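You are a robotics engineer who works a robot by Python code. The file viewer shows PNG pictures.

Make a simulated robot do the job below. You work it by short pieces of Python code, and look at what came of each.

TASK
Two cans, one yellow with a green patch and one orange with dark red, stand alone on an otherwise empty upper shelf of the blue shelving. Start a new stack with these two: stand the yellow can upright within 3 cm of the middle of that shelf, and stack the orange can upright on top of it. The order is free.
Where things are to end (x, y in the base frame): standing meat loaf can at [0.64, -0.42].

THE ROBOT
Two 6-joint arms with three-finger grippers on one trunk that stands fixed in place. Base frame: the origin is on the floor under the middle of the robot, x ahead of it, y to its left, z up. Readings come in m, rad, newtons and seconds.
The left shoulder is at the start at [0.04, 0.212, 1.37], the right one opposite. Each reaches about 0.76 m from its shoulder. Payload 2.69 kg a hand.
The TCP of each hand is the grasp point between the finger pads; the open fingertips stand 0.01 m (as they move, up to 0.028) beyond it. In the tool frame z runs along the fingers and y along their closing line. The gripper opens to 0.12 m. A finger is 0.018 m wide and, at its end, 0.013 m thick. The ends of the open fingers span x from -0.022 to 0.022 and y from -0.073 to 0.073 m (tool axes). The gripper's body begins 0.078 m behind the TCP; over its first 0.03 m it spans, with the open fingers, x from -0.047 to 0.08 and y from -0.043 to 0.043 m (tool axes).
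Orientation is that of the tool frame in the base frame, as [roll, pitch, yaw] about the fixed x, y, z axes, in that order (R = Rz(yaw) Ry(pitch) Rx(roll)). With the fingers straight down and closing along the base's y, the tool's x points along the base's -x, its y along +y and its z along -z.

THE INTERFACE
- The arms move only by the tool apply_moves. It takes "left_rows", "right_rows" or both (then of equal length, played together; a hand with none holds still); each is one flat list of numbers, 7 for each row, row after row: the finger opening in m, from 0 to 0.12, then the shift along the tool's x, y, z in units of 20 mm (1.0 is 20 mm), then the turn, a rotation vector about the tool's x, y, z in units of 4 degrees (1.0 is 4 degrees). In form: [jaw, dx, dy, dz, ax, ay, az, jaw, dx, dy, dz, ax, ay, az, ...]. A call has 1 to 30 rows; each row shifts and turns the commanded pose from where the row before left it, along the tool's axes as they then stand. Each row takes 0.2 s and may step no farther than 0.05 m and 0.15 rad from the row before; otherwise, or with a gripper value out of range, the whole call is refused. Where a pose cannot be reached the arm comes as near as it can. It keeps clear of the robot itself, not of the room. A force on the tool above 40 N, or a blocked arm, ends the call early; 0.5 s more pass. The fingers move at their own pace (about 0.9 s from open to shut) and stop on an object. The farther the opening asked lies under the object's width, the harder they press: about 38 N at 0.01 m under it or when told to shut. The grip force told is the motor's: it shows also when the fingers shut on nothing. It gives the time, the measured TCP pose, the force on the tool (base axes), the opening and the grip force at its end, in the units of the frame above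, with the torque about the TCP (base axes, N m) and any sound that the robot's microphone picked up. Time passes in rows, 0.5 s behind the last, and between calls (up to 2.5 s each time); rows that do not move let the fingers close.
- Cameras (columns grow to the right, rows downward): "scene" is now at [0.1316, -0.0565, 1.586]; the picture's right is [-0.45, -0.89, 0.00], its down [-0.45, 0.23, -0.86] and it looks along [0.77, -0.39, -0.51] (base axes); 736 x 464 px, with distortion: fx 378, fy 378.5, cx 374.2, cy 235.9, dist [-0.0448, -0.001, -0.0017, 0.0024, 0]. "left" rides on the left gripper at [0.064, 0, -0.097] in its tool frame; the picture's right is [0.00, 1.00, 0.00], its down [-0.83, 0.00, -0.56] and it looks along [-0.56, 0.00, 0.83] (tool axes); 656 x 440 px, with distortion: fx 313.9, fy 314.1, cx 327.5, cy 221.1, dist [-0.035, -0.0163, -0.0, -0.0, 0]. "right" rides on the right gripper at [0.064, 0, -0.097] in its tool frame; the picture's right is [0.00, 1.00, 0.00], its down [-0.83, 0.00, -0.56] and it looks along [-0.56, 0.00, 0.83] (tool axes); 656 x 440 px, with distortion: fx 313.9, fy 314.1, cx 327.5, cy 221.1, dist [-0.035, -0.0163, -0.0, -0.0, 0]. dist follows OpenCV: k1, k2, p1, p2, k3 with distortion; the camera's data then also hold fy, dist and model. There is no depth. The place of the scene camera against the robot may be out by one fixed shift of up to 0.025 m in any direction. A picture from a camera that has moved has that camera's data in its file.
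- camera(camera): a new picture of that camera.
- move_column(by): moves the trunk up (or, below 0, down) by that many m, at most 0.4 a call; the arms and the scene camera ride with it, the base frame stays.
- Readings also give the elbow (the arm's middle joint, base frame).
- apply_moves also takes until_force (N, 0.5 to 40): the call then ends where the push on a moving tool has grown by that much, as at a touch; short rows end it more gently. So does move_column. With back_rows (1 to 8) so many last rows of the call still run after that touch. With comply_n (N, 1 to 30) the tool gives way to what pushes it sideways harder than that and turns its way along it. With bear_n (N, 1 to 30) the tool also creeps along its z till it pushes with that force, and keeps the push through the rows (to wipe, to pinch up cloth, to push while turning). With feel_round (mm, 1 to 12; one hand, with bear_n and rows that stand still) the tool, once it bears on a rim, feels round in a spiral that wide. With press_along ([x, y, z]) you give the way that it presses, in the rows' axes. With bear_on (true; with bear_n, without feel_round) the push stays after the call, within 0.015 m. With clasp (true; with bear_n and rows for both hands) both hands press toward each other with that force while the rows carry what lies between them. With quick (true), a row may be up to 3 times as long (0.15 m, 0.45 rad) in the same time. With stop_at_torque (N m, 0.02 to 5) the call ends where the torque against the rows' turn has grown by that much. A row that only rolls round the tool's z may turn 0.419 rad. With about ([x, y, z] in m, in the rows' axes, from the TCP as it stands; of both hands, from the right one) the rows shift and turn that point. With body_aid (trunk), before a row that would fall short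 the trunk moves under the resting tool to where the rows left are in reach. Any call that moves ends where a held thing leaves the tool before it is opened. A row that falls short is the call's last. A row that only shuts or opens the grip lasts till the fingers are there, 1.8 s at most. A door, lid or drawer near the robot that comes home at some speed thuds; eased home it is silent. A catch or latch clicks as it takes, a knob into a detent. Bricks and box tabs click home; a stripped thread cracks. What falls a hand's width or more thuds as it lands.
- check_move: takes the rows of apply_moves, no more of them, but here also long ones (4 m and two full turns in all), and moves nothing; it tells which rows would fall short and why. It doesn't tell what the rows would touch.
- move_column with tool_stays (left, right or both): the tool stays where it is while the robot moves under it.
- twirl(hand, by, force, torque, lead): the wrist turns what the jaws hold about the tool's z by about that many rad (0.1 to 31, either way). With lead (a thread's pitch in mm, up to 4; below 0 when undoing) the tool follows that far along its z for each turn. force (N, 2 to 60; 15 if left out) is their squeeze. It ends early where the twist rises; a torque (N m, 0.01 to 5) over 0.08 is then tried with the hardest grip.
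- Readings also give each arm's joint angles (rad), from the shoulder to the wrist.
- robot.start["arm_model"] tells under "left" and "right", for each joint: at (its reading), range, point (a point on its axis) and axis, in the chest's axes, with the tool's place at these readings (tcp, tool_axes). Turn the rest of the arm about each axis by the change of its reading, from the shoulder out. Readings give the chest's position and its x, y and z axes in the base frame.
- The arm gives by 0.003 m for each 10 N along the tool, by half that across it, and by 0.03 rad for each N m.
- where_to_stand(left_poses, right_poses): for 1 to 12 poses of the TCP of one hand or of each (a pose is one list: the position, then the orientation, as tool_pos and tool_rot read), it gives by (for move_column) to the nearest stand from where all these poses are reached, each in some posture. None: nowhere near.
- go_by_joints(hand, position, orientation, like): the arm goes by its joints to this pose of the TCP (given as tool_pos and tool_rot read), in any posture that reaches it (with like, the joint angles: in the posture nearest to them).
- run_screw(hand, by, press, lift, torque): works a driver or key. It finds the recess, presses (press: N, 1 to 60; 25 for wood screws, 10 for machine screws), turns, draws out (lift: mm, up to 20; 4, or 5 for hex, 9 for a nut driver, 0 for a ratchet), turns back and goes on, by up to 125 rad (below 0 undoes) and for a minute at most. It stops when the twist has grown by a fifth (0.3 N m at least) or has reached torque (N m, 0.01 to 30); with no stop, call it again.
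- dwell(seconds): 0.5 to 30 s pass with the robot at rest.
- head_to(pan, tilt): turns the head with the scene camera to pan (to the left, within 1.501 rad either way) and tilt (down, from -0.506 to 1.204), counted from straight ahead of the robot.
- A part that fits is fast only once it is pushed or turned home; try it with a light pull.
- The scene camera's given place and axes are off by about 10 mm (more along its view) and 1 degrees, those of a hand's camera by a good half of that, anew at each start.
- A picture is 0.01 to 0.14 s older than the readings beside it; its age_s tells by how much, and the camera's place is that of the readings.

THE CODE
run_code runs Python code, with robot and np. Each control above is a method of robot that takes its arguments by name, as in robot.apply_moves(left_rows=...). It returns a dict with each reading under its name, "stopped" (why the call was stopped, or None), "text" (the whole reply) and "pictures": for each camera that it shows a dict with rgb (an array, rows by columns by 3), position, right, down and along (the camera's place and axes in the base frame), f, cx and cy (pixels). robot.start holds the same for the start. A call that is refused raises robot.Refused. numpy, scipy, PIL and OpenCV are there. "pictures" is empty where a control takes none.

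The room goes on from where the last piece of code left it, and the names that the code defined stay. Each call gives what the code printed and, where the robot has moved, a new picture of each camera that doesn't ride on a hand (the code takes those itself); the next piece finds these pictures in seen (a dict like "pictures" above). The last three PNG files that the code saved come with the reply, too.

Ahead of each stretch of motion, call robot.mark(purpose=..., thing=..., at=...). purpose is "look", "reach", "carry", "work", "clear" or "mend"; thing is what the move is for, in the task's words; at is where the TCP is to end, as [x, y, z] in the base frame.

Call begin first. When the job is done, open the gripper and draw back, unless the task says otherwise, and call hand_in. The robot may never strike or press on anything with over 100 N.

Request:
begin()

```text
The code runs in /workdir/runs/start0.
t: 0.0
left_tool_pos: [0.5538, 0.2117, 1.2954]
left_tool_rot: [3.14, -0.001, 3.139]
left_wrist_force: [-0.3, 0.3, 0.1]
left_torque: [-0.01, 0.01, 0.01]
left_opening: 0.1201
left_grip_force: 0.1
left_joint angles: [1.829, 0.0, 0.0, 0.04, 0.0, -1.871, 0.0]
left_elbow: [0.3164, 0.2089, 1.4709]
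right_tool_pos: [0.5526, -0.2123, 1.1364]
right_tool_rot: [3.141, 0.0, -3.14]
right_wrist_force: [-0.7, -0.6, 0.4]
right_torque: [0.0, 0.03, -0.05]
right_opening: 0.1201
right_grip_force: 0.0
right_joint angles: [1.185, 0.0, 0.0, 0.803, 0.0, -1.988, 0.0]
right_elbow: [0.3261, -0.2121, 1.2861]
trunk travel left (down, up): [-0.497, 0.0]
chest position: [-0.0, -0.0007, 1.371]
chest axes: [[1.0, 0.0, -0.0003], [0.0, 1.0, 0.0], [0.0003, 0.0, 1.0]]
head pan, tilt: [-0.469, 0.536]
at 0 s; pictures: scene
```

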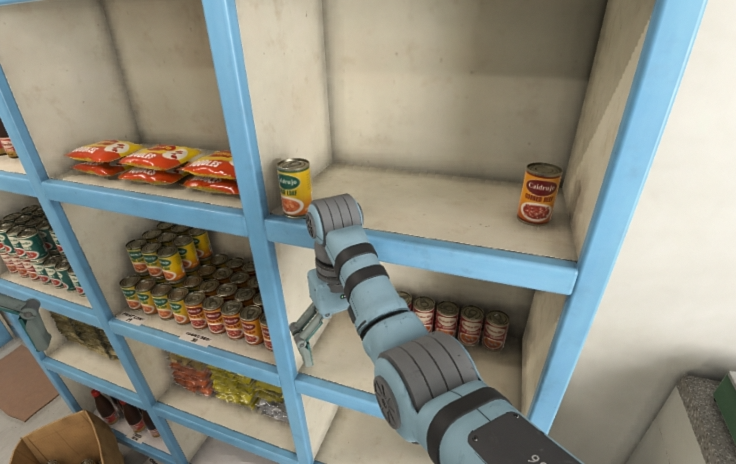

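```python
import json, cv2
from PIL import Image
s=robot.start
for k,v in s.items():
    if k not in('pictures','text'): print(k,v)
p=s['pictures']['scene']
print({k:v for k,v in p.items() if k!='rgb'})
r=robot.camera(camera='scene'); print(r['text'])
im=Image.fromarray(r['pictures']['scene']['rgb']); im.resize((1472,928),Image.LANCZOS).save('s0.png')
P0=r['pictures']['scene']
for c in('left','right'):
    r=robot.camera(camera=c); p=r['pictures'][c]; print({k:v for k,v in p.items() if k!='rgb'})
    Image.fromarray(p['rgb']).save(c+'0.png')
    globals()['P0'+c]=p
```

```text
stopped None
t 0.0
left_tool_pos [0.5538, 0.2117, 1.2954]
left_tool_rot [3.14, -0.001, 3.139]
left_wrist_force [-0.3, 0.3, 0.1]
left_torque [-0.01, 0.01, 0.01]
left_opening 0.1201
left_grip_force 0.1
left_joint angles [1.829, 0.0, 0.0, 0.04, 0.0, -1.871, 0.0]
left_elbow [0.3164, 0.2089, 1.4709]
right_tool_pos [0.5526, -0.2123, 1.1364]
right_tool_rot [3.141, 0.0, -3.14]
right_wrist_force [-0.7, -0.6, 0.4]
right_torque [0.0, 0.03, -0.05]
right_opening 0.1201
right_grip_force 0.0
right_joint angles [1.185, 0.0, 0.0, 0.803, 0.0, -1.988, 0.0]
right_elbow [0.3261, -0.2121, 1.2861]
trunk travel left (down, up) [-0.497, 0.0]
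chest position [-0.0, -0.0007, 1.371]
chest axes [[1.0, 0.0, -0.0003], [0.0, 1.0, 0.0], [0.0003, 0.0, 1.0]]
head pan, tilt [-0.469, 0.536]
arm_model {'left': {'at': [1.82876, 0.0, 0.0, 0.03997, -0.00017, -1.87099, -0.00017], 'range': [[-1.15192, 2.96706], [-0.40143, 2.56563], [0.0, 0.0], [0.03491, 2.51327], [-2.86234, 2.86234], [-2.00713, 2.00713], [-3.00197, 3.00197]], 'point': [[0.0397, 0.1474, 0.0001], [0.0397, 0.212, 0.0001], [0.1247, 0.212, 0.0226], [0.316, 0.212, 0.1018], [0.3972, 0.212, 0.0977], [0.5525, 0.212, 0.1454], [0.5523, 0.2121, 0.0904]], 'axis': [[0.0, -1.0, 0.0], [-0.2553, 0.0, 0.9668], [0.0, 0.0, 0.0], [0.0, -1.0, 0.0], [-0.9559, 0.0, -0.2937], [0.0, -1.0, -0.0002], [0.002, -0.0002, 1.0]], 'slides': [False, False, False, False, False, False, False], 'tcp': [0.552, 0.2121, -0.075], 'tool_axes': [[-1.0, 0.0002, 0.002], [0.0002, 1.0, 0.0002], [-0.002, 0.0002, -1.0]]}, 'right': {'at': [1.18543, 0.0, 0.0, 0.80303, 0.0, -1.98863, -0.00017], 'range': [[-1.15192, 2.96706], [-0.40143, 2.56563], [0.0, 0.0], [0.03491, 2.51327], [-2.86234, 2.86234], [-2.00713, 2.00713], [-3.00197, 3.00197]], 'point': [[0.0397, -0.1474, 0.0001], [0.0397, -0.2121, 0.0001], [0.1212, -0.2121, -0.0329], [0.3217, -0.2121, -0.0843], [0.4028, -0.2121, -0.0786], [0.5513, -0.2121, -0.0127], [0.5513, -0.2121, -0.0677]], 'axis': [[0.0, -1.0, 0.0], [-0.3756, 0.0, -0.9268], [0.0, 0.0, 0.0], [-0.0001, -1.0, 0.0], [0.9139, -0.0001, 0.406], [0.0, -1.0, 0.0], [0.0002, 0.0, -1.0]], 'slides': [False, False, False, False, False, False, False], 'tcp': [0.5513, -0.2121, -0.2331], 'tool_axes': [[-1.0, -0.0002, -0.0002], [-0.0002, 1.0, 0.0], [0.0002, 0.0, -1.0]]}}
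{'position': array([ 0.1316, -0.0565,  1.586 ]), 'right': array([-4.528e-01, -8.916e-01,  1.000e-04]), 'down': array([-0.4548,  0.2308, -0.8602]), 'along': array([ 0.7669, -0.3895, -0.51  ]), 'f': 378.0, 'cx': 374.2, 'cy': 235.9, 'fy': 378.5, 'dist': array([-0.0448, -0.001 , -0.0017,  0.0024,  0.    ]), 'model': 'radial', 'age_s': 0.038}
taken
{'position': array([0.4899, 0.2111, 1.3912]), 'right': array([ 5.7e-03,  1.0e+00, -3.0e-04]), 'down': array([ 0.8327, -0.0046,  0.5536]), 'along': array([ 0.5536, -0.0033, -0.8327]), 'f': 313.9, 'cx': 327.5, 'cy': 221.1, 'fy': 314.1, 'dist': array([-0.035 , -0.0163, -0.    , -0.    ,  0.    ]), 'model': 'radial', 'age_s': 0.05}
{'position': array([ 0.4879, -0.2126,  1.2337]), 'right': array([-0.0032,  1.    , -0.0013]), 'down': array([0.8319, 0.0033, 0.555 ]), 'along': array([ 5.550e-01,  8.000e-04, -8.319e-01]), 'f': 313.9, 'cx': 327.5, 'cy': 221.1, 'fy': 314.1, 'dist': array([-0.035 , -0.0163, -0.    , -0.    ,  0.    ]), 'model': 'radial', 'age_s': 0.028}
at 0 s; pictures: s0.png, left0.png, right0.png
```

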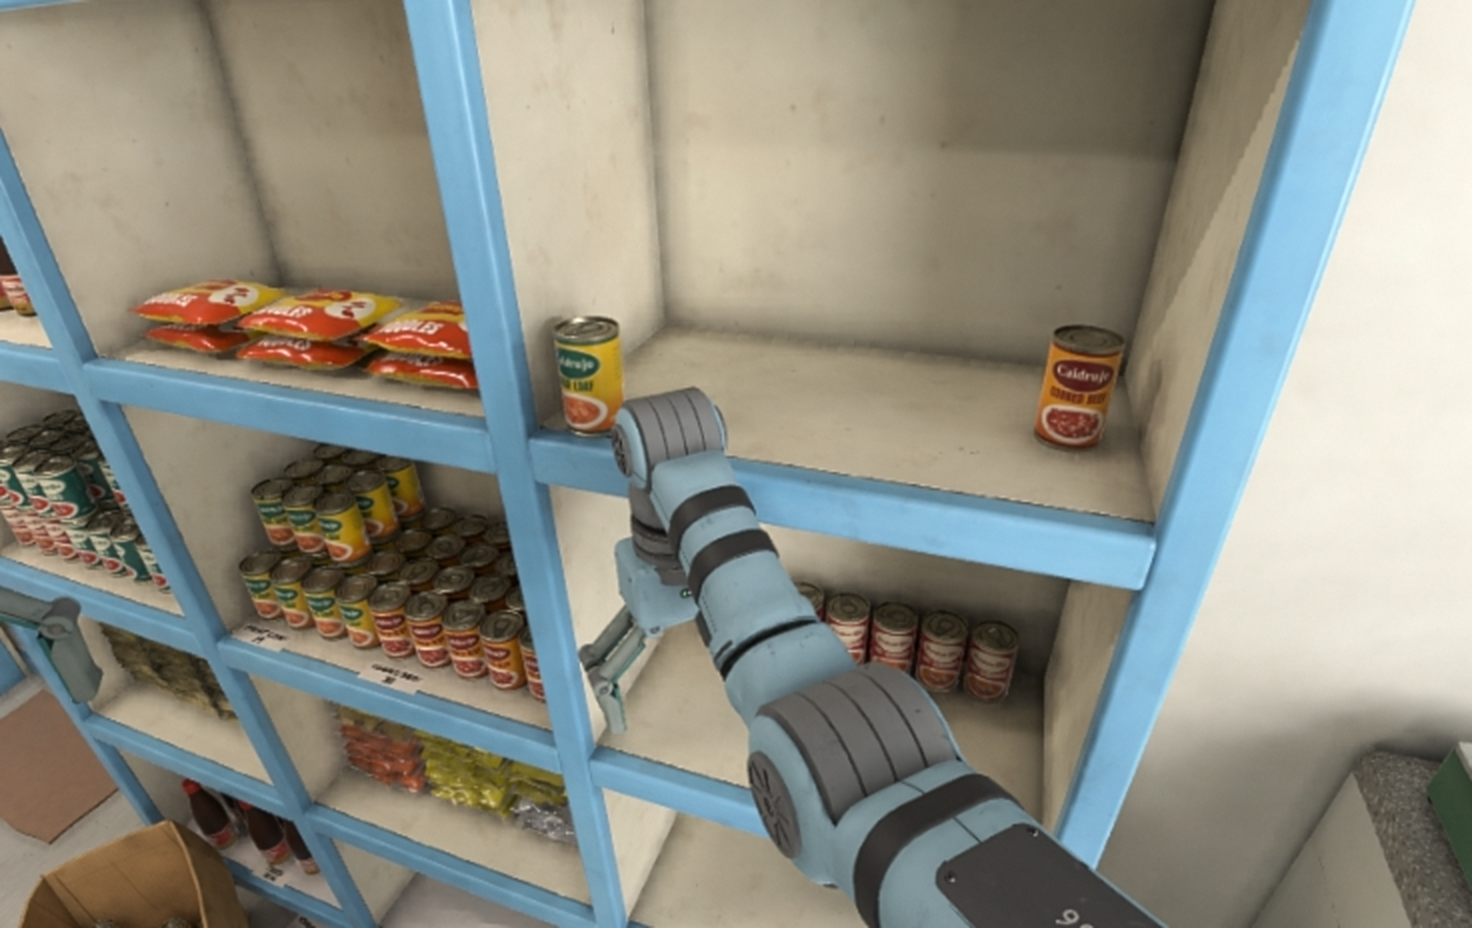

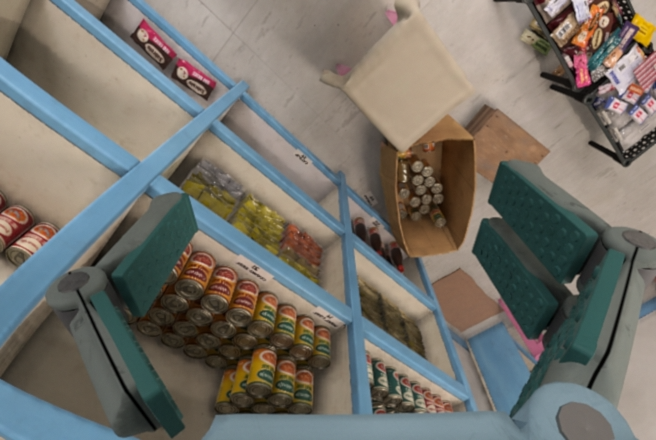

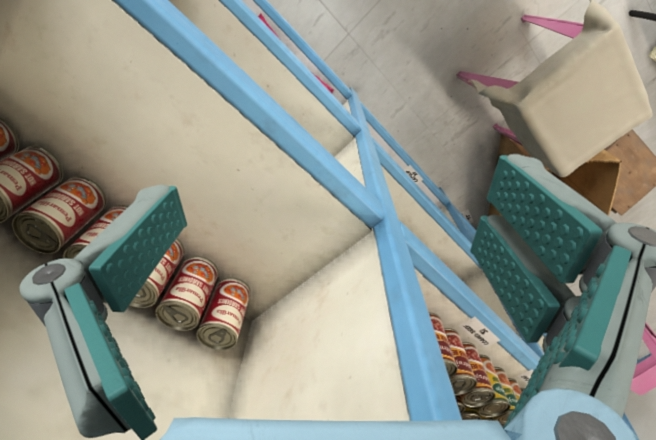

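```python
from scipy.spatial.transform import Rotation as Rot
np.set_printoptions(precision=4,suppress=True)
def K(p): return np.array([[p['f'],0,p['cx']],[0,p.get('fy',p['f']),p['cy']],[0,0,1.]])
def CR(p): return np.stack([p['right'],p['down'],p['along']],1)
def ray(p,u,v):
    x=cv2.undistortPoints(np.array([[[u,v]]],float),K(p),np.array(p['dist'],float))[0,0]
    d=CR(p)@np.array([x[0],x[1],1]); return d/np.linalg.norm(d)
def onz(p,u,v,z):
    d=ray(p,u,v); o=np.array(p['position']); return o+d*(z-o[2])/d[2]
def proj(p,X):
    X=np.atleast_2d(X); Xc=(X-np.array(p['position']))@CR(p)
    return cv2.projectPoints(Xc,np.zeros(3),np.zeros(3),K(p),np.array(p['dist'],float))[0][:,0]
def tri(obs):
    A=np.zeros((3,3));b=np.zeros(3)
    for p,u,v in obs:
        d=ray(p,u,v);M=np.eye(3)-np.outer(d,d);A+=M;b+=M@np.array(p['position'])
    X=np.linalg.solve(A,b); return X,[proj(p,X)[0]-[u,v] for p,u,v in obs]
def crop(p,box,sc,name,step=10):
    from PIL import ImageDraw
    im=Image.fromarray(p['rgb']).crop(box); im=im.resize((im.width*sc,im.height*sc),Image.BICUBIC)
    d=ImageDraw.Draw(im)
    for u in range((box[0]//step+1)*step,box[2],step):
        x=(u-box[0]+.5)*sc; d.line([x,0,x,6],fill='red'); d.text((x-8,7),str(u),fill='red')
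    for v in range((box[1]//step+1)*step,box[3],step):
        y=(v-box[1]+.5)*sc; d.line([0,y,6,y],fill='red'); d.text((8,y-5),str(v),fill='red')
    im.save(name); return im
print(tri([(P0,298,372),(P0right,371,229),(P0left,161,176)]))
crop(P0,(250,140,380,250),8,'a.png');crop(P0,(490,140,620,300),7,'b.png');crop(P0,(250,330,380,440),8,'c.png')
for z in (1.15,1.2,1.25):
    c=[onz(P0,*q,z) for q in [(270,214),(576,260),(561,191),(332,161)]]
    print(z,np.array(c),np.mean(c,0))
```

```text
(array([ 0.7764, -0.1506,  0.8113]), [array([-7.6294,  5.7754]), array([-5.7011, -4.3394]), array([-6.9334,  6.1491])])
1.15 [[ 1.0022 -0.2041  1.15  ]
 [ 0.5118 -0.7155  1.15  ]
 [ 0.7691 -0.9781  1.15  ]
 [ 1.2974 -0.4872  1.15  ]] [ 0.8951 -0.5962  1.15  ]
1.2 [[ 0.9023 -0.1872  1.2   ]
 [ 0.4682 -0.6399  1.2   ]
 [ 0.696  -0.8724  1.2   ]
 [ 1.1637 -0.4378  1.2   ]] [ 0.8076 -0.5343  1.2   ]
1.25 [[ 0.8025 -0.1702  1.25  ]
 [ 0.4246 -0.5644  1.25  ]
 [ 0.6229 -0.7667  1.25  ]
 [ 1.03   -0.3884  1.25  ]] [ 0.72   -0.4724  1.25  ]
at 0 s; pictures: a.png, b.png, c.png
```

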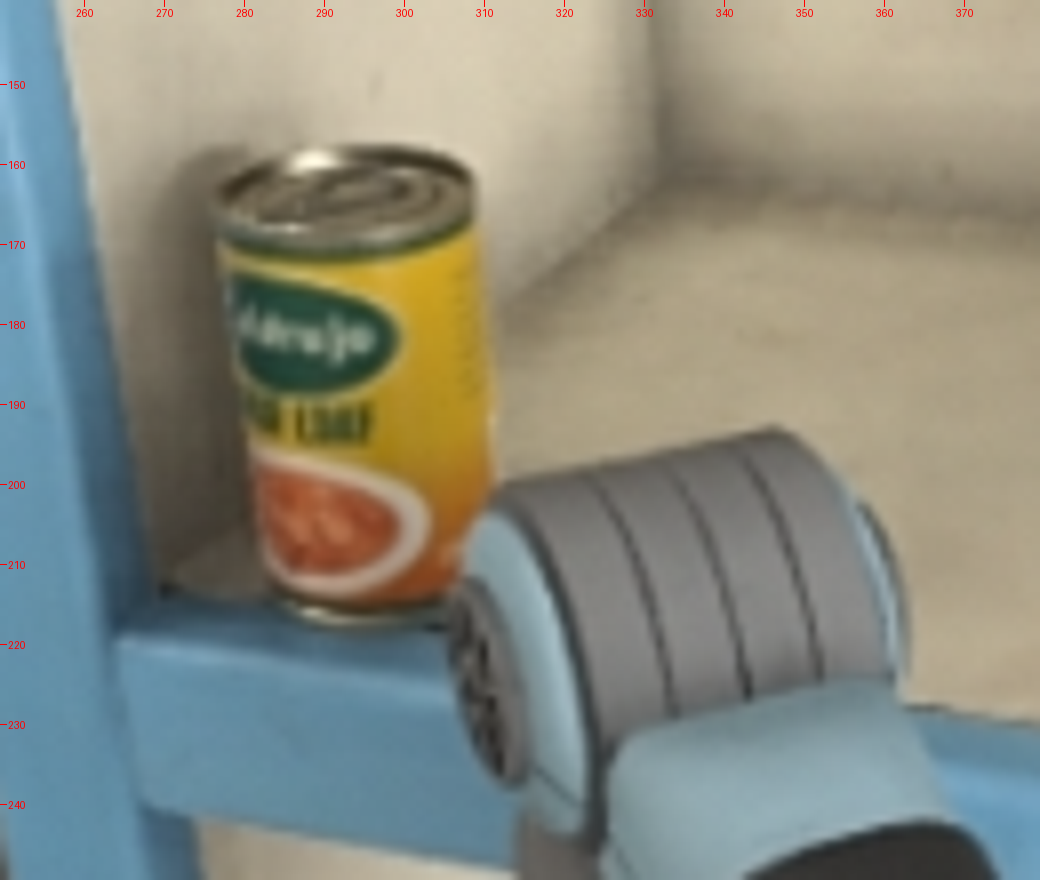

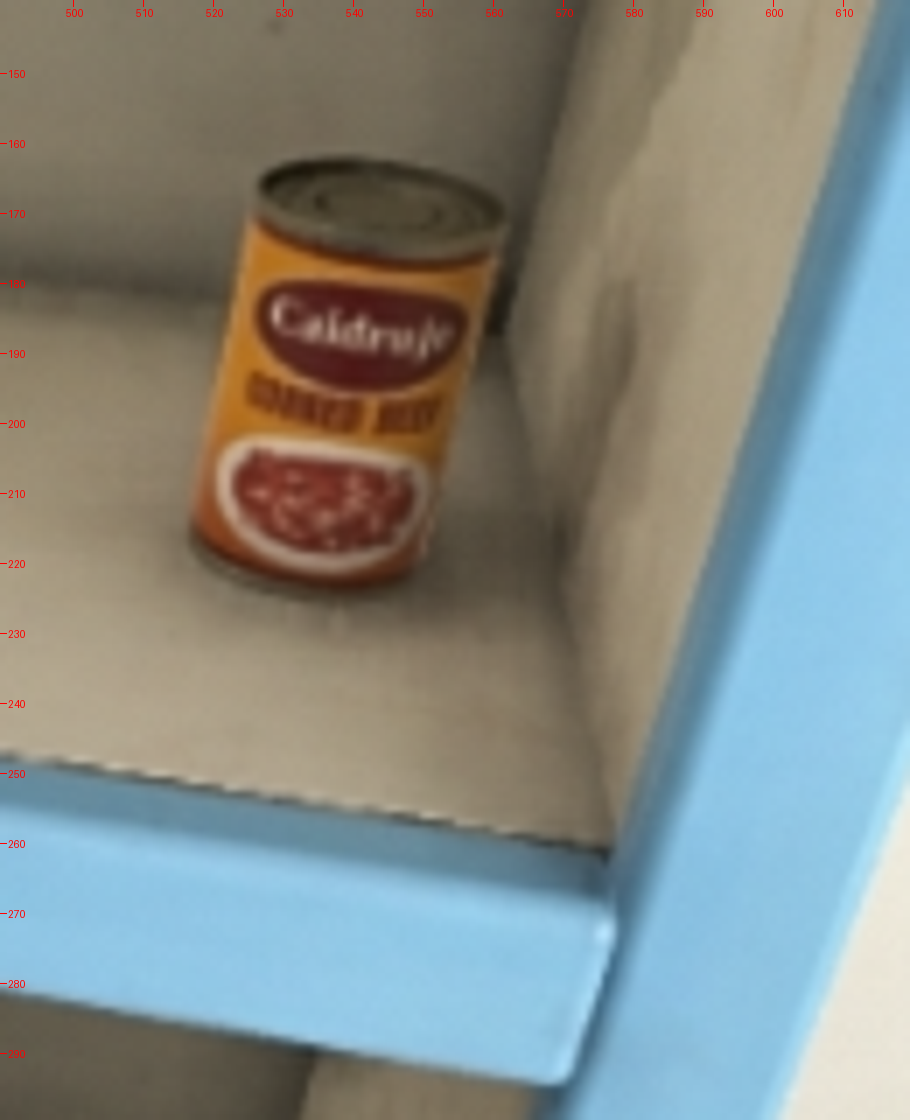

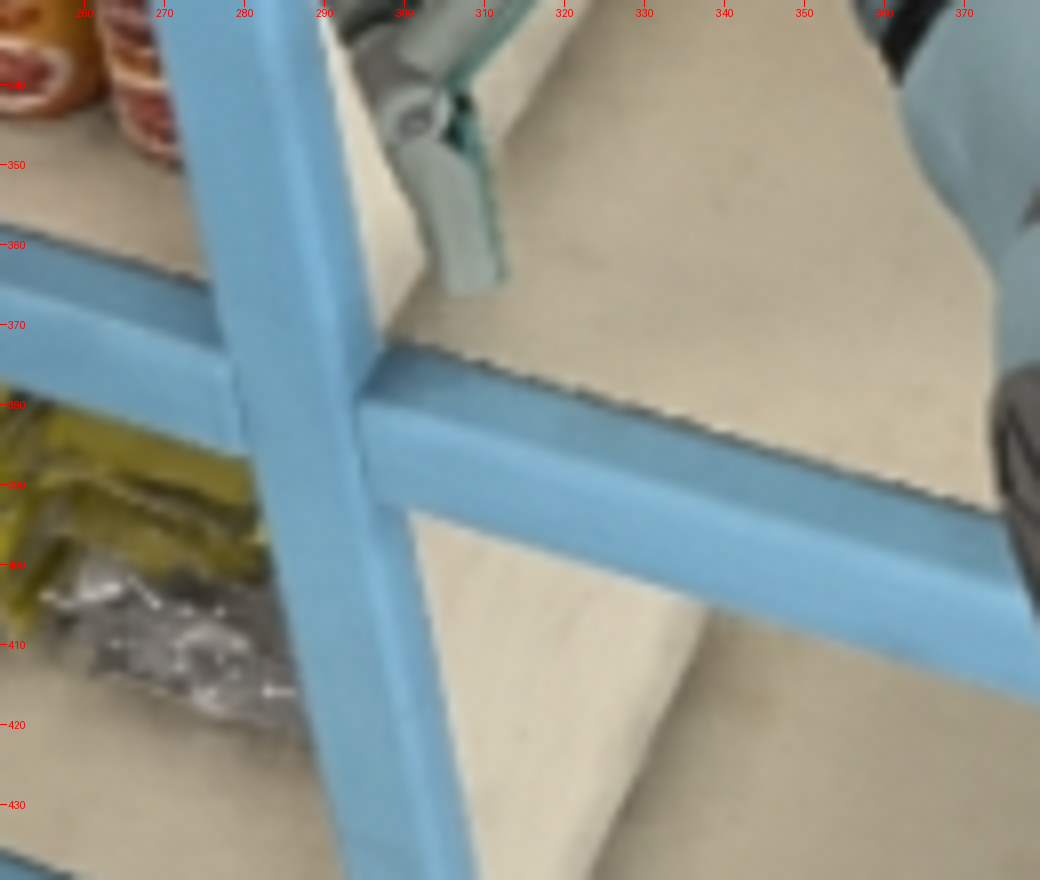

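```python
crop(P0right,(300,150,460,290),6,'a.png');crop(P0left,(100,100,260,240),6,'b.png')
print(tri([(P0,298,372),(P0right,371,229)]))
```

```text
(array([ 0.7156, -0.1582,  0.9014]), [array([-1.4198, -1.8997]), array([-1.3309, -3.8842])])
at 0 s; pictures: a.png, b.png
```

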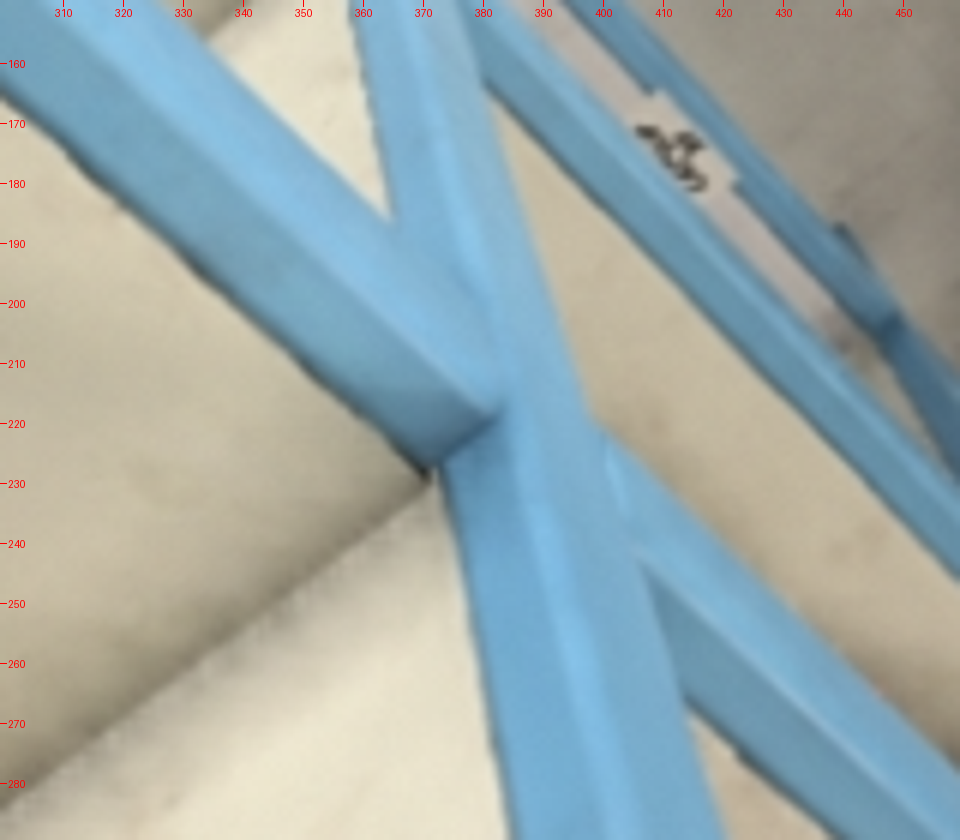

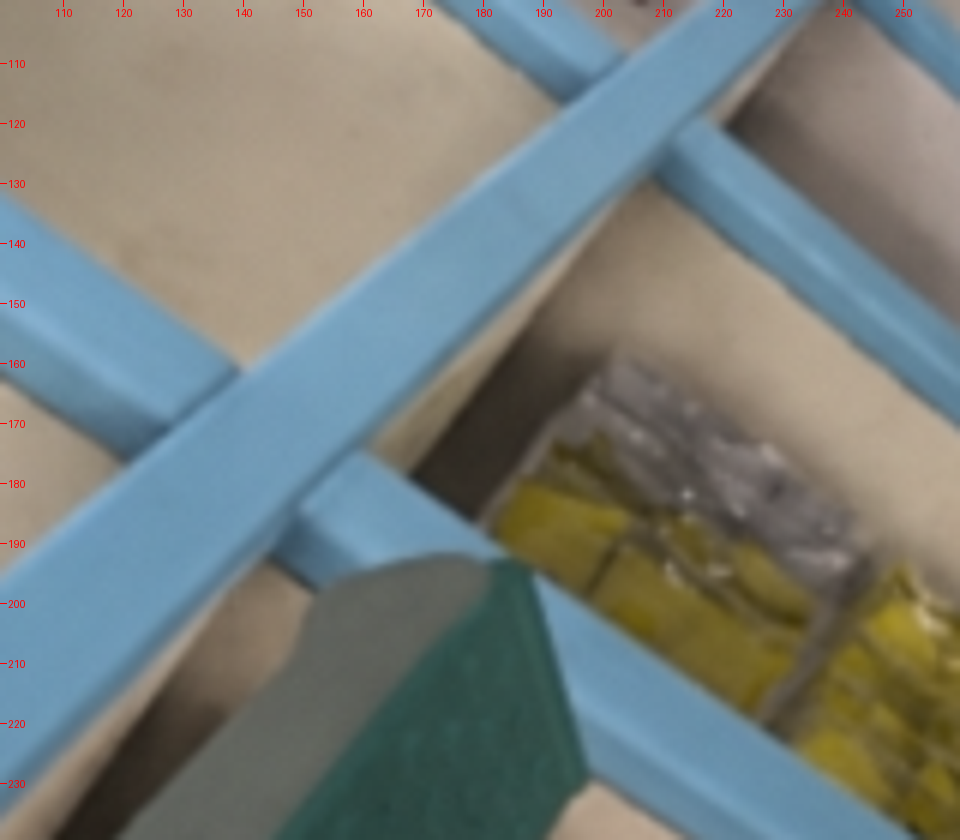

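```python
print(tri([(P0,294.5,378.5),(P0right,382.5,218)]))
print(tri([(P0,278,374.5),(P0right,406,241),(P0left,149,185)]))
print(tri([(P0,280.5,386.5),(P0right,399,219),(P0left,159.5,174.5)]))
print(tri([(P0right,406,241),(P0left,149,185)]))
zs=1.295
c=np.array([onz(P0,*q,zs) for q in [(269.5,213),(576.5,261),(561.5,187),(332,161)]]);print(c,c.mean(0))
e=c[1]-c[0];print(np.linalg.norm(e),np.degrees(np.arctan2(e[1],e[0])))
for e in (c[2]-c[3],c[3]-c[0],c[2]-c[1]): print(np.linalg.norm(e),np.degrees(np.arctan2(e[1],e[0])))
print('front',onz(P0,264,219.5,zs),onz(P0,577,270,zs))
from scipy.optimize import least_squares
def circ(c,r,n=360):
    a=np.linspace(0,2*np.pi,n,endpoint=False); return np.stack([c[0]+r*np.cos(a),c[1]+r*np.sin(a),np.full(n,c[2])],1)
def fitcan(p,top,bot,zs,x0):
    def f(x):
        T=proj(p,circ([x[0],x[1],zs+x[3]],x[2],1440));B=proj(p,circ([x[0],x[1],zs],x[2],1440))
        return [np.linalg.norm(T-q,axis=1).min() for q in top]+[np.linalg.norm(B-q,axis=1).min() for q in bot]
    r=least_squares(f,x0,diff_step=1e-3,x_scale=0.01);return r.x,r.fun
print(fitcan(P0,[(276.3,165.5),(309,163),(293,157.5),(291,171),(283,159.5),(303,168.5)],[(293,218),(284,214),(302,216.5)],zs,[.70,-.19,.027,.09]))
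print(fitcan(P0,[(526,167),(561.7,171),(541,162),(546,176.5),(553,164.3),(533,173.5)],[(535,224.8),(517,217),(524,222.5),(547,222)],zs,[.5,-.54,.027,.09]))
```

```text
(array([ 0.6977, -0.1455,  0.9049]), [array([-1.2315, -1.4853]), array([-1.2418, -3.1353])])
(array([ 0.7391, -0.1119,  0.8937]), [array([-3.9571, -2.3647]), array([-4.0542, -4.5997]), array([-1.2369, -1.0636])])
(array([ 0.7387, -0.1126,  0.848 ]), [array([-3.2587, -1.1825]), array([-3.6009, -1.3852]), array([-0.8434, -1.6915])])
(array([ 0.7399, -0.1072,  0.9001]), [array([ 0.3033, -1.2646]), array([-0.2145,  0.9528])])
[[ 0.7167 -0.1551  1.295 ]
 [ 0.3834 -0.4949  1.295 ]
 [ 0.57   -0.6885  1.295 ]
 [ 0.9097 -0.344   1.295 ]] [ 0.6449 -0.4206  1.295 ]
0.47596586092700327 -134.45519740392862
0.4838546093326382 -134.59838559924415
0.27002831682022344 -44.37676448946015
0.26892395658967905 -46.05707192485618
front [ 0.6976 -0.1415  1.295 ] [ 0.3688 -0.4774  1.295 ]
(array([ 0.705 , -0.2015,  0.0266,  0.0825]), array([0.3739, 0.571 , 0.9749, 1.0982, 0.6596, 0.5177, 0.6367, 0.5323,
       0.2726]))
(array([ 0.5059, -0.5407,  0.027 ,  0.0834]), array([0.6631, 0.3506, 1.1486, 1.227 , 1.0552, 0.8867, 0.3737, 0.462 ,
       0.558 , 0.7927]))
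at 0 s; pictures: none, as the robot has not moved
```

```python
AM=s['arm_model']['right']; CH=np.array(s['chest position'])
JI=[0,1,3,4,5,6]
def fk(q,chest=None):
    chest=CH if chest is None else chest
    R=np.eye(3);t=np.zeros(3);pts=[]
    for i in range(7):
        p=np.array(AM['point'][i]);a=np.array(AM['axis'][i]);pts.append(R@p+t+chest)
        if i==2: continue
        Ri=Rot.from_rotvec(a/np.linalg.norm(a)*(q[i]-AM['at'][i])).as_matrix()
        t=t+R@(p-Ri@p);R=R@Ri
    return R@np.array(AM['tcp'])+t+chest,R@np.array(AM['tool_axes']).T,np.array(pts)
LO=np.array([AM['range'][i][0] for i in JI]);HI=np.array([AM['range'][i][1] for i in JI])
def q7(x): q=np.zeros(7);q[JI]=x;return q
def ik(p,R,q0):
    def f(x):
        a,b,_=fk(q7(x));return np.r_[a-p,0.2*Rot.from_matrix(b@R.T).as_rotvec()]
    r=least_squares(f,np.clip(np.array(q0)[JI],LO+1e-4,HI-1e-4),bounds=(LO,HI));return q7(r.x),np.linalg.norm(r.fun)
def ori(yaw,pitch,roll=0):
    y,p=np.radians([yaw,pitch]);z=np.array([np.cos(y)*np.cos(p),np.sin(y)*np.cos(p),-np.sin(p)])
    x=np.array([np.cos(y)*np.sin(p),np.sin(y)*np.sin(p),np.cos(p)]);return np.stack([x,np.cross(z,x),z],1)@Rot.from_euler('z',roll,degrees=True).as_matrix()
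def allik(p,R):
    out=[]
    for j5 in(-2.4,-1.2,0,1.2,2.4):
        for j6 in(-1,1):
            for j7 in (-2,2):
                q,e=ik(p,R,[1,0,0,1,j5,j6,j7])
                if e<1e-3 and not any(np.abs(q-o).max()<.05 for o in out): out.append(q)
    return out
for nm,p,yw,pt in [('Y',[.70,-.203,1.345],22,15),('Y',[.70,-.203,1.345],22,25),('M',[.64,-.42,1.345],-10,15),('M',[.64,-.42,1.345],-30,20),('O',[.506,-.535,1.345],-85,15),('O',[.506,-.535,1.345],-60,20),('M2',[.64,-.42,1.44],-45,15),('M2',[.64,-.42,1.44],-60,20)]:
    print(nm,yw,pt,*allik(np.array(p),ori(yw,pt)),sep='\n  ')
# finger geometry in tool frame
def pose(r,h='right'): return np.array(r[h+'_tool_pos']),Rot.from_euler('xyz',r[h+'_tool_rot']).as_matrix()
p0,R0=pose(s)
def ontooly(P,tp,u,v,y):
    o=tp[1].T@(P['position']-tp[0]);d=tp[1].T@ray(P,u,v);return o+d*(y-o[1])/d[1]
for uv in [(177,187),(186,222),(120,311),(90,268)]: print(ontooly(P0right,(p0,R0),*uv,-.06))
for uv in [(502,156),(487,197),(570,283),(606,236),(482,217),(472,248),(527,343),(558,306)]: print(ontooly(P0right,(p0,R0),*uv,.06))
```

```text
Y
  22
  15
  [ 1.0879  0.1748  0.      1.2167 -2.5204  1.0874 -0.3848]
  [ 1.0879  0.1751  0.      1.217   0.6212 -1.0877  2.7571]
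Y
  22
  25
  [ 1.2178  0.1525  0.      1.092  -2.6158  1.2584 -0.3653]
  [ 1.2178  0.1527  0.      1.0924  0.5259 -1.2588  2.7766]
M
  -10
  15
  [ 0.9088  0.5319  0.      1.5082 -2.7823  1.1221  0.0917]
M
  -30
  20
  [ 1.0218  0.3013  0.      1.4509 -0.197  -1.3202 -2.8517]
O
  -85
  15
  [ 1.0547  0.286   0.      1.271  -1.0494 -1.6091 -2.3546]
  [1.0546 0.2863 0.     1.2707 2.0925 1.6089 0.7871]
O
  -60
  20
  [ 0.8835  0.5203  0.      1.7106 -0.4328 -1.6643 -2.6182]
  [0.8835 0.5204 0.     1.7101 2.7089 1.6639 0.5234]
M2
  -45
  15
  [ 1.3011  0.1406  0.      1.2069 -0.6307 -1.3417 -2.7398]
  [1.3011 0.1407 0.     1.2064 2.511  1.3413 0.4018]
M2
  -60
  20
  [ 1.5315  0.0565  0.      0.7158 -0.926  -1.3834 -2.4149]
  [1.5314 0.0567 0.     0.7155 2.2157 1.3831 0.7268]
[ 0.0074 -0.06    0.0128]
[-0.0087 -0.06    0.0118]
[-0.006  -0.06   -0.0383]
[ 0.0121 -0.06   -0.04  ]
[0.0242 0.06   0.0041]
[0.0073 0.06   0.0054]
[ 0.0102  0.06   -0.043 ]
[ 0.0261  0.06   -0.0449]
[-0.0011  0.06    0.0045]
[-0.0165  0.06    0.0044]
[-0.0169  0.06   -0.0409]
[ 0.0023  0.06   -0.0434]
at 0 s; pictures: none, as the robot has not moved
```

```python
from scipy.interpolate import CubicSpline, PchipInterpolator
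def O(yaw,pitch): return ori(yaw,pitch,180)
M=np.array([.64,-.42,0]);ang=np.radians(-44.5)
N=np.array([np.cos(ang),np.sin(ang),0]);L=np.array([-N[1],N[0],0]);SF=np.stack([N,L,[0,0,1]],1)
def sh(X): return (np.array(X)-M)@SF
print(sh(c),sh([.6976,-.1415,0]),sh([.3688,-.4774,0]))
def onplane(p,u,v,nn):
    d=ray(p,u,v);o=p['position'];return o+d*(nn-(o-M)@N)/(d@N)
print('top of left bay',sh(onplane(P0,3,3,-.154)),'top seen right',sh(onplane(P0,450,0,-.154)),'edge bottom',sh(onplane(P0,570,294,-.154)))
BOX={'shelf':([-.154,-.24,1.245],[.14,.24,1.295]),'lwall':([-.154,.242,0],[.14,.285,2]),'rwall':([-.154,-.28,0],[.14,-.234,2]),'back':([.138,-.3,0],[.2,.3,2]),'top':([-.154,-.24,1.64],[.14,.24,1.7]),'lshelf':([-.154,.28,1.245],[.14,.8,1.36])}
def sdf(X,b):
    lo,hi=np.array(b[0]),np.array(b[1]);d=np.maximum(lo-X,X-hi);return np.linalg.norm(np.maximum(d,0),axis=1)+np.minimum(d.max(1),0)
def handpts(w):
    tip=np.interp(w,[0,.054,.075,.1,.12],[.028,.027,.025,.018,.01]);P=[]
    for sg,xs in((1,(-.022,.022)),(-1,(-.009,.009))):
        for x in xs:
            for z,t in((tip,.013),(tip-.025,.016),(tip-.05,.02)):
                P+= [[x,sg*w/2,z,0],[x,sg*(w/2+t),z,0]]
    for x in(-.047,0,.04,.08):
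        for y in(-.043,0,.043):
            for z in(-.078,-.108,-.125): P.append([x,y,z,0])
    for z in(-.14,-.17,-.2,-.22): P.append([0,0,z,.048])
    return np.array(P)
def clear(p,R,w,q=None,cans=()):
    H=handpts(w);X=H[:,:3]@R.T+p;r=H[:,3]
    if q is not None:
        pts=fk(q)[2];A=np.linspace(pts[3],pts[5],6);X=np.r_[X,A];r=np.r_[r,np.full(6,.05)]
    S=sh(X);out={k:round(float((sdf(S,b)-r).min()),3) for k,b in BOX.items()}
    for i,cn in enumerate(cans):
        d=np.stack([np.linalg.norm(X[:,:2]-cn[:2],axis=1)-.027,np.abs(X[:,2]-cn[2]-.0415)-.0415],1)
        out['can%d'%i]=round(float((np.linalg.norm(np.maximum(d,0),axis=1)+np.minimum(d.max(1),0)-r).min()),3)
    return {k:v for k,v in out.items() if v<.05}
def spline(W,n,ease=True):
    W=np.array(W,float) # x y z yaw pitch jaw
    d=np.maximum(np.linalg.norm(np.diff(W[:,:3],axis=0),axis=1)/.04,np.linalg.norm(np.diff(W[:,3:5],axis=0),axis=1)/7)
    t=np.r_[0,np.cumsum(d)];t/=t[-1];u=np.linspace(0,1,n+1)[1:]
    if ease: u=.5*u+.5*(3*u**2-2*u**3)
    return PchipInterpolator(t,W)(u)
def torows(T,p,R):
    rows=[]
    for w in T:
        R2=O(w[3],w[4]);rows+=[float(w[5]),*(R.T@(w[:3]-p)/.02),*(np.degrees(Rot.from_matrix(R.T@R2).as_rotvec())/4)];p,R=w[:3],R2
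    return [float(x) for x in rows]
def sim(T,q,cans=()):
    for w in T:
        R=O(w[3],w[4]);q,e=ik(w[:3],R,q);print(np.round(w,3),np.round(q[JI],2),round(e,4),clear(w[:3],R,w[5],q,cans))
    return q
Y=np.array([.705,-.2015,1.295]);OR=np.array([.506,-.541,1.295])
W=[[*p0,0,90,.12],[.555,-.205,1.25,10,62,.095],[.578,-.222,1.355,22,37,.08],[.625,-.255,1.385,33,28,.078]]
T=spline(W,13);print(clear(p0,R0,.12));q=sim(T,s['right_joint angles'],[Y])
rows=torows(T,p0,R0);print(robot.check_move(right_rows=rows)['text'])
sim(np.array([[.698,-.206,1.35,35,28,.072],[.698,-.206,1.35,38,28,.072],[.635,-.417,1.35,-25,28,.072],[.506,-.533,1.35,-90,28,.07],[.507,-.533,1.35,-100,28,.07],[.635,-.415,1.45,-50,28,.07]]),q)
```

```text
[[-0.1309  0.2427  1.295 ]
 [-0.1306 -0.2333  1.295 ]
 [ 0.1383 -0.2406  1.295 ]
 [ 0.1391  0.2433  1.295 ]] [-0.1541  0.239   0.    ] [-0.1532 -0.231   0.    ]
top of left bay [-0.154   0.6821  1.62  ] top seen right [-0.154  -0.0332  1.5995] edge bottom [-0.154  -0.2322  1.2553]
{'shelf': -0.01}
[ 0.553 -0.21   1.149  0.984 86.773  0.117] [ 1.16 -0.01  0.89 -0.   -2.01 -0.01] 0.003 {'shelf': -0.004}
[ 0.553 -0.208  1.166  2.346 82.537  0.113] [ 1.16 -0.01  0.97  0.   -2.01 -0.03] 0.0111 {'shelf': 0.0}
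[ 0.553 -0.206  1.187  4.069 77.497  0.108] [ 1.13 -0.01  1.09  0.01 -2.01 -0.06] 0.0189 {'shelf': 0.006}
[ 0.554 -0.205  1.21   6.121 71.854  0.103] [ 1.09  0.    1.26  0.04 -2.01 -0.08] 0.0244 {'shelf': 0.004}
[ 0.554 -0.205  1.234  8.458 65.808  0.098] [ 1.05  0.03  1.43  0.11 -2.01 -0.1 ] 0.0261 {'shelf': 0.003}
[ 0.556 -0.205  1.26  11.004 59.517  0.093] [ 1.03  0.06  1.57  0.2  -2.01 -0.1 ] 0.0237 {'shelf': -0.002}
[ 0.559 -0.207  1.289 13.61  52.944  0.089] [ 1.04  0.11  1.66  0.3  -2.01 -0.09] 0.0164 {'shelf': -0.006}
[ 0.564 -0.212  1.316 16.367 46.544  0.085] [ 1.08  0.15  1.69  0.39 -2.01 -0.09] 0.0048 {'shelf': -0.001}
[ 0.571 -0.217  1.34  19.375 40.839  0.081] [ 1.11  0.21  1.69  0.49 -1.95 -0.09] 0.0 {'shelf': 0.023}
[ 0.58  -0.223  1.358 22.652 36.207  0.08 ] [ 1.12  0.27  1.66  0.6  -1.86 -0.12] 0.0 {'shelf': 0.042}
[ 0.594 -0.233  1.37  26.393 32.606  0.079] [ 1.15  0.33  1.56  0.71 -1.75 -0.19] 0.0 {}
[ 0.611 -0.245  1.379 30.051 29.891  0.078] [ 1.19  0.37  1.41  0.81 -1.65 -0.3 ] 0.0 {}
[ 0.625 -0.255  1.385 33.    28.     0.078] [ 1.24  0.39  1.27  0.88 -1.59 -0.42] 0.0 {}
right hand would fall short: row 1, 2, 3, 4, 5 (row 1: joint 5 at its end (1 is at the shoulder); short by 0.006 m and 0.035 rad; another posture of the arm reaches the last pose; with body_aid the robot looks for a place from which the rows are in reach)
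[ 0.698 -0.206  1.35  35.    28.     0.072] [ 1.4   0.22  0.74  0.76 -1.3  -0.68] 0.0 {'shelf': 0.021, 'lwall': 0.008, 'lshelf': 0.046}
[ 0.698 -0.206  1.35  38.    28.     0.072] [ 1.45  0.23  0.62  0.81 -1.29 -0.78] 0.0 {'shelf': 0.021, 'lwall': 0.01, 'lshelf': 0.048}
[  0.635  -0.417   1.35  -25.     28.      0.072] [ 1.11  0.34  1.4  -0.04 -1.47  0.19] 0.0 {'shelf': 0.021}
[  0.506  -0.533   1.35  -90.     28.      0.07 ] [ 1.26  0.29  1.04 -0.96 -1.76  0.83] 0.0 {'shelf': 0.021, 'rwall': 0.007}
[   0.507   -0.533    1.35  -100.      28.       0.07 ] [ 1.45  0.26  0.62 -1.07 -1.75  1.1 ] 0.0 {'shelf': 0.021, 'rwall': 0.011}
[  0.635  -0.415   1.45  -50.     28.      0.07 ] [ 1.55  0.11  0.86 -0.65 -1.5   0.48] 0.0 {'top': 0.048}
at 0 s; pictures: scene
```

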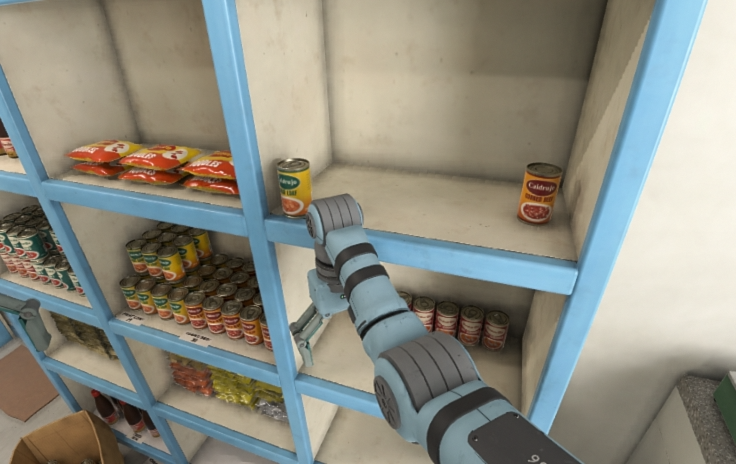

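```python
from scipy.optimize import minimize
BOX['top']=([-.154,-.24,1.615],[.14,.24,1.7])
qs=np.array(s['right_joint angles']);pe=np.array([.612,-.252,1.385]);qe,e=ik(pe,O(33,28),q);print(qe,e)
def mincl(p,R,w):
    H=handpts(w);S=sh(H[:,:3]@R.T+p);return min((sdf(S,BOX[k])-H[:,3]).min() for k in('shelf','lwall'))
def bez(x,u): return (1-u)**3*qs+3*(1-u)**2*u*q7(x[:6])+3*(1-u)*u*u*q7(x[6:])+u**3*qe
U=np.linspace(0,1,15)
def cost(x):
    F=[fk(bez(x,u))[:2] for u in U];Pp=np.array([f[0] for f in F]);J=0
    for u,(p,R) in zip(U,F):
        J+=300*max(0,min(.025,-.012+.16*u)-mincl(p,R,.12-.042*min(1,2*u)))**2
        J+=10*max(0,-bez(x,u)[5]-(1.99-.03*min(1,5*u)))**2
    a=[Rot.from_matrix(F[i][1].T@F[i+1][1]).magnitude() for i in range(14)]
    return J+14*(np.diff(Pp,axis=0)**2).sum()+14*.04*np.sum(np.square(a))
r=minimize(cost,np.r_[(2*qs+qe)[JI]/3,(qs+2*qe)[JI]/3],method='BFGS',options=dict(maxiter=60));xb=r.x
def rows_PR(PR,p,R):
    rows=[]
    for p2,R2,w in PR:
        rows+=[w,*(R.T@(p2-p)/.02),*(np.degrees(Rot.from_matrix(R.T@R2).as_rotvec())/4)];p,R=p2,R2
    return [float(x) for x in rows]
u=np.linspace(0,1,15)[1:];u=.5*u+.5*(3*u**2-2*u**3);PR=[]
for t in u:
    qq=bez(xb,t);p,R,_=fk(qq);w=.12-.044*min(1,2*t);PR.append((p,R,w));print(p,np.round(qq[JI],2),clear(p,R,w,qq,[Y]))
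rows=rows_PR(PR,p0,R0);print(np.array(rows).reshape(-1,7));print(robot.check_move(right_rows=rows)['text'])
```

```text
[ 1.206   0.4033  0.      1.3605  0.8952 -1.6161 -0.3646] 4.314544444108298e-10
[ 0.5593 -0.2026  1.1407] [ 1.12 -0.01  0.95  0.02 -1.98 -0.02] {'shelf': -0.002}
[ 0.5659 -0.1912  1.1499] [ 1.06 -0.02  1.12  0.04 -1.97 -0.03] {'shelf': 0.008}
[ 0.5694 -0.1805  1.1666] [ 1.   -0.03  1.29  0.08 -1.96 -0.04] {'shelf': 0.015}
[ 0.5694 -0.172   1.1903] [ 0.96 -0.03  1.46  0.13 -1.96 -0.04] {'shelf': 0.026}
[ 0.5669 -0.1663  1.2186] [ 0.94 -0.01  1.6   0.19 -1.96 -0.04] {'shelf': 0.024}
[ 0.5634 -0.1634  1.2488] [ 0.94  0.01  1.71  0.27 -1.96 -0.03] {'shelf': 0.027}
[ 0.5607 -0.1634  1.2782] [ 0.96  0.05  1.77  0.36 -1.95 -0.02] {'shelf': 0.027}
[ 0.5604 -0.1665  1.3051] [ 0.99  0.09  1.79  0.45 -1.94 -0.03] {'shelf': 0.025}
[ 0.5634 -0.1731  1.3284] [ 1.03  0.15  1.77  0.54 -1.91 -0.05] {'shelf': 0.024}
[ 0.5699 -0.1835  1.348 ] [ 1.08  0.2   1.72  0.63 -1.87 -0.09] {'shelf': 0.03}
[ 0.5794 -0.1977  1.3634] [ 1.12  0.26  1.64  0.72 -1.81 -0.15] {'shelf': 0.046}
[ 0.5906 -0.2151  1.3746] [ 1.16  0.32  1.54  0.79 -1.74 -0.22] {}
[ 0.602  -0.234   1.3816] [ 1.19  0.36  1.44  0.85 -1.68 -0.29] {}
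[ 0.612 -0.252  1.385] [ 1.21  0.4   1.36  0.9  -1.62 -0.36] {}
[[ 0.1162 -0.337   0.4825 -0.2135 -0.2593 -1.3357 -0.4946]
 [ 0.1113 -0.3891  0.5666 -0.4149 -0.3811 -1.6312 -0.5282]
 [ 0.1054 -0.3795  0.5512 -0.7547 -0.4651 -1.7932 -0.4764]
 [ 0.0987 -0.4321  0.4925 -1.0736 -0.5083 -1.8181 -0.4298]
 [ 0.0915 -0.5538  0.4159 -1.2762 -0.5157 -1.7153 -0.4392]
 [ 0.0838 -0.7064  0.3209 -1.3135 -0.5004 -1.5064 -0.511 ]
 [ 0.076  -0.8394  0.1858 -1.1999 -0.4756 -1.2287 -0.6116]
 [ 0.076  -0.9169 -0.0093 -0.9933 -0.4528 -0.9351 -0.6911]
 [ 0.076  -0.9224 -0.2614 -0.7609 -0.4387 -0.6835 -0.7096]
 [ 0.076  -0.8534 -0.5426 -0.5522 -0.4263 -0.52   -0.6541]
 [ 0.076  -0.7163 -0.8098 -0.3902 -0.391  -0.4571 -0.5401]
 [ 0.076  -0.5266 -1.0138 -0.2762 -0.3066 -0.4625 -0.4009]
 [ 0.076  -0.314  -1.1016 -0.1994 -0.1745 -0.4721 -0.27  ]
 [ 0.076  -0.1248 -1.0234 -0.1434 -0.0385 -0.4265 -0.1669]]
every row is in reach
at 0 s; pictures: scene
```

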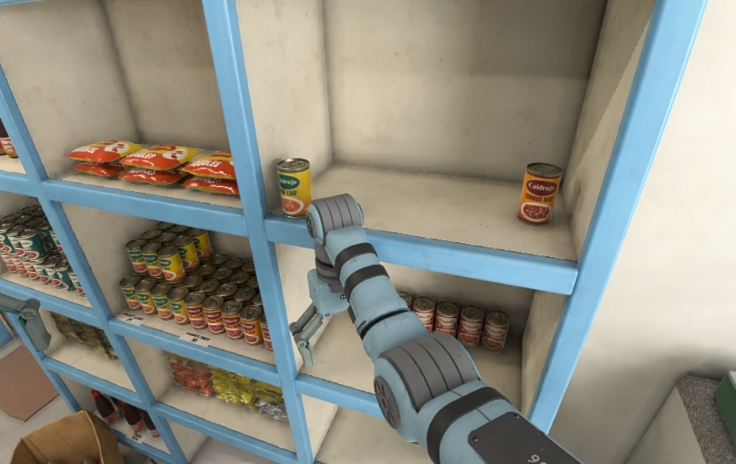

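```python
robot.mark(purpose='reach',thing='yellow can',at=[.698,-.206,1.35])
r=robot.apply_moves(right_rows=rows);print(r['text']);cmd=PR[-1][:2];r1=r
H1=robot.camera(camera='right')['pictures']['right'];S1=robot.camera(camera='scene')['pictures']['scene']
def overlay(p,cans,name,sc=2,rad=.027,h=.083):
    im=cv2.resize(p['rgb'],None,fx=sc,fy=sc,interpolation=cv2.INTER_CUBIC)
    for cn in cans:
        for dz in(0,h):
            for u,v in proj(p,circ(cn+[0,0,dz],rad,48)): cv2.circle(im,(int((u+.5)*sc),int((v+.5)*sc)),1,(255,0,255),-1)
    Image.fromarray(im).save(name)
overlay(H1,[Y],'a.png');overlay(S1,[Y,OR],'b.png')
```

```text
t: 3.5
left_tool_pos: [0.5541, 0.2115, 1.2952]
left_tool_rot: [3.14, -0.003, 3.139]
left_wrist_force: [0.1, 0.3, -0.4]
left_torque: [0.0, -0.01, -0.01]
left_opening: 0.1201
left_grip_force: 0.0
left_joint angles: [1.822, 0.0, 0.0, 0.054, 0.0, -1.878, 0.0]
left_elbow: [0.3173, 0.2111, 1.4715]
right_tool_pos: [0.6125, -0.2528, 1.3855]
right_tool_rot: [-3.139, 1.083, -2.561]
right_wrist_force: [-0.1, -0.3, -0.3]
right_torque: [0.01, -0.04, 0.01]
right_opening: 0.0761
right_grip_force: 0.0
right_joint angles: [1.211, 0.407, 0.0, 1.36, 0.899, -1.621, -0.365]
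right_elbow: [0.3016, -0.3267, 1.3]
right joints allow a turn about the tool's z of: [3.316, -2.618]
trunk travel left (down, up): [-0.497, 0.0]
chest position: [-0.0001, -0.0009, 1.3709]
chest axes: [[1.0, 0.0, -0.0003], [0.0, 1.0, 0.0001], [0.0003, -0.0001, 1.0]]
head pan, tilt: [-0.469, 0.536]
at 3 s; pictures: scene, a.png, b.png
```

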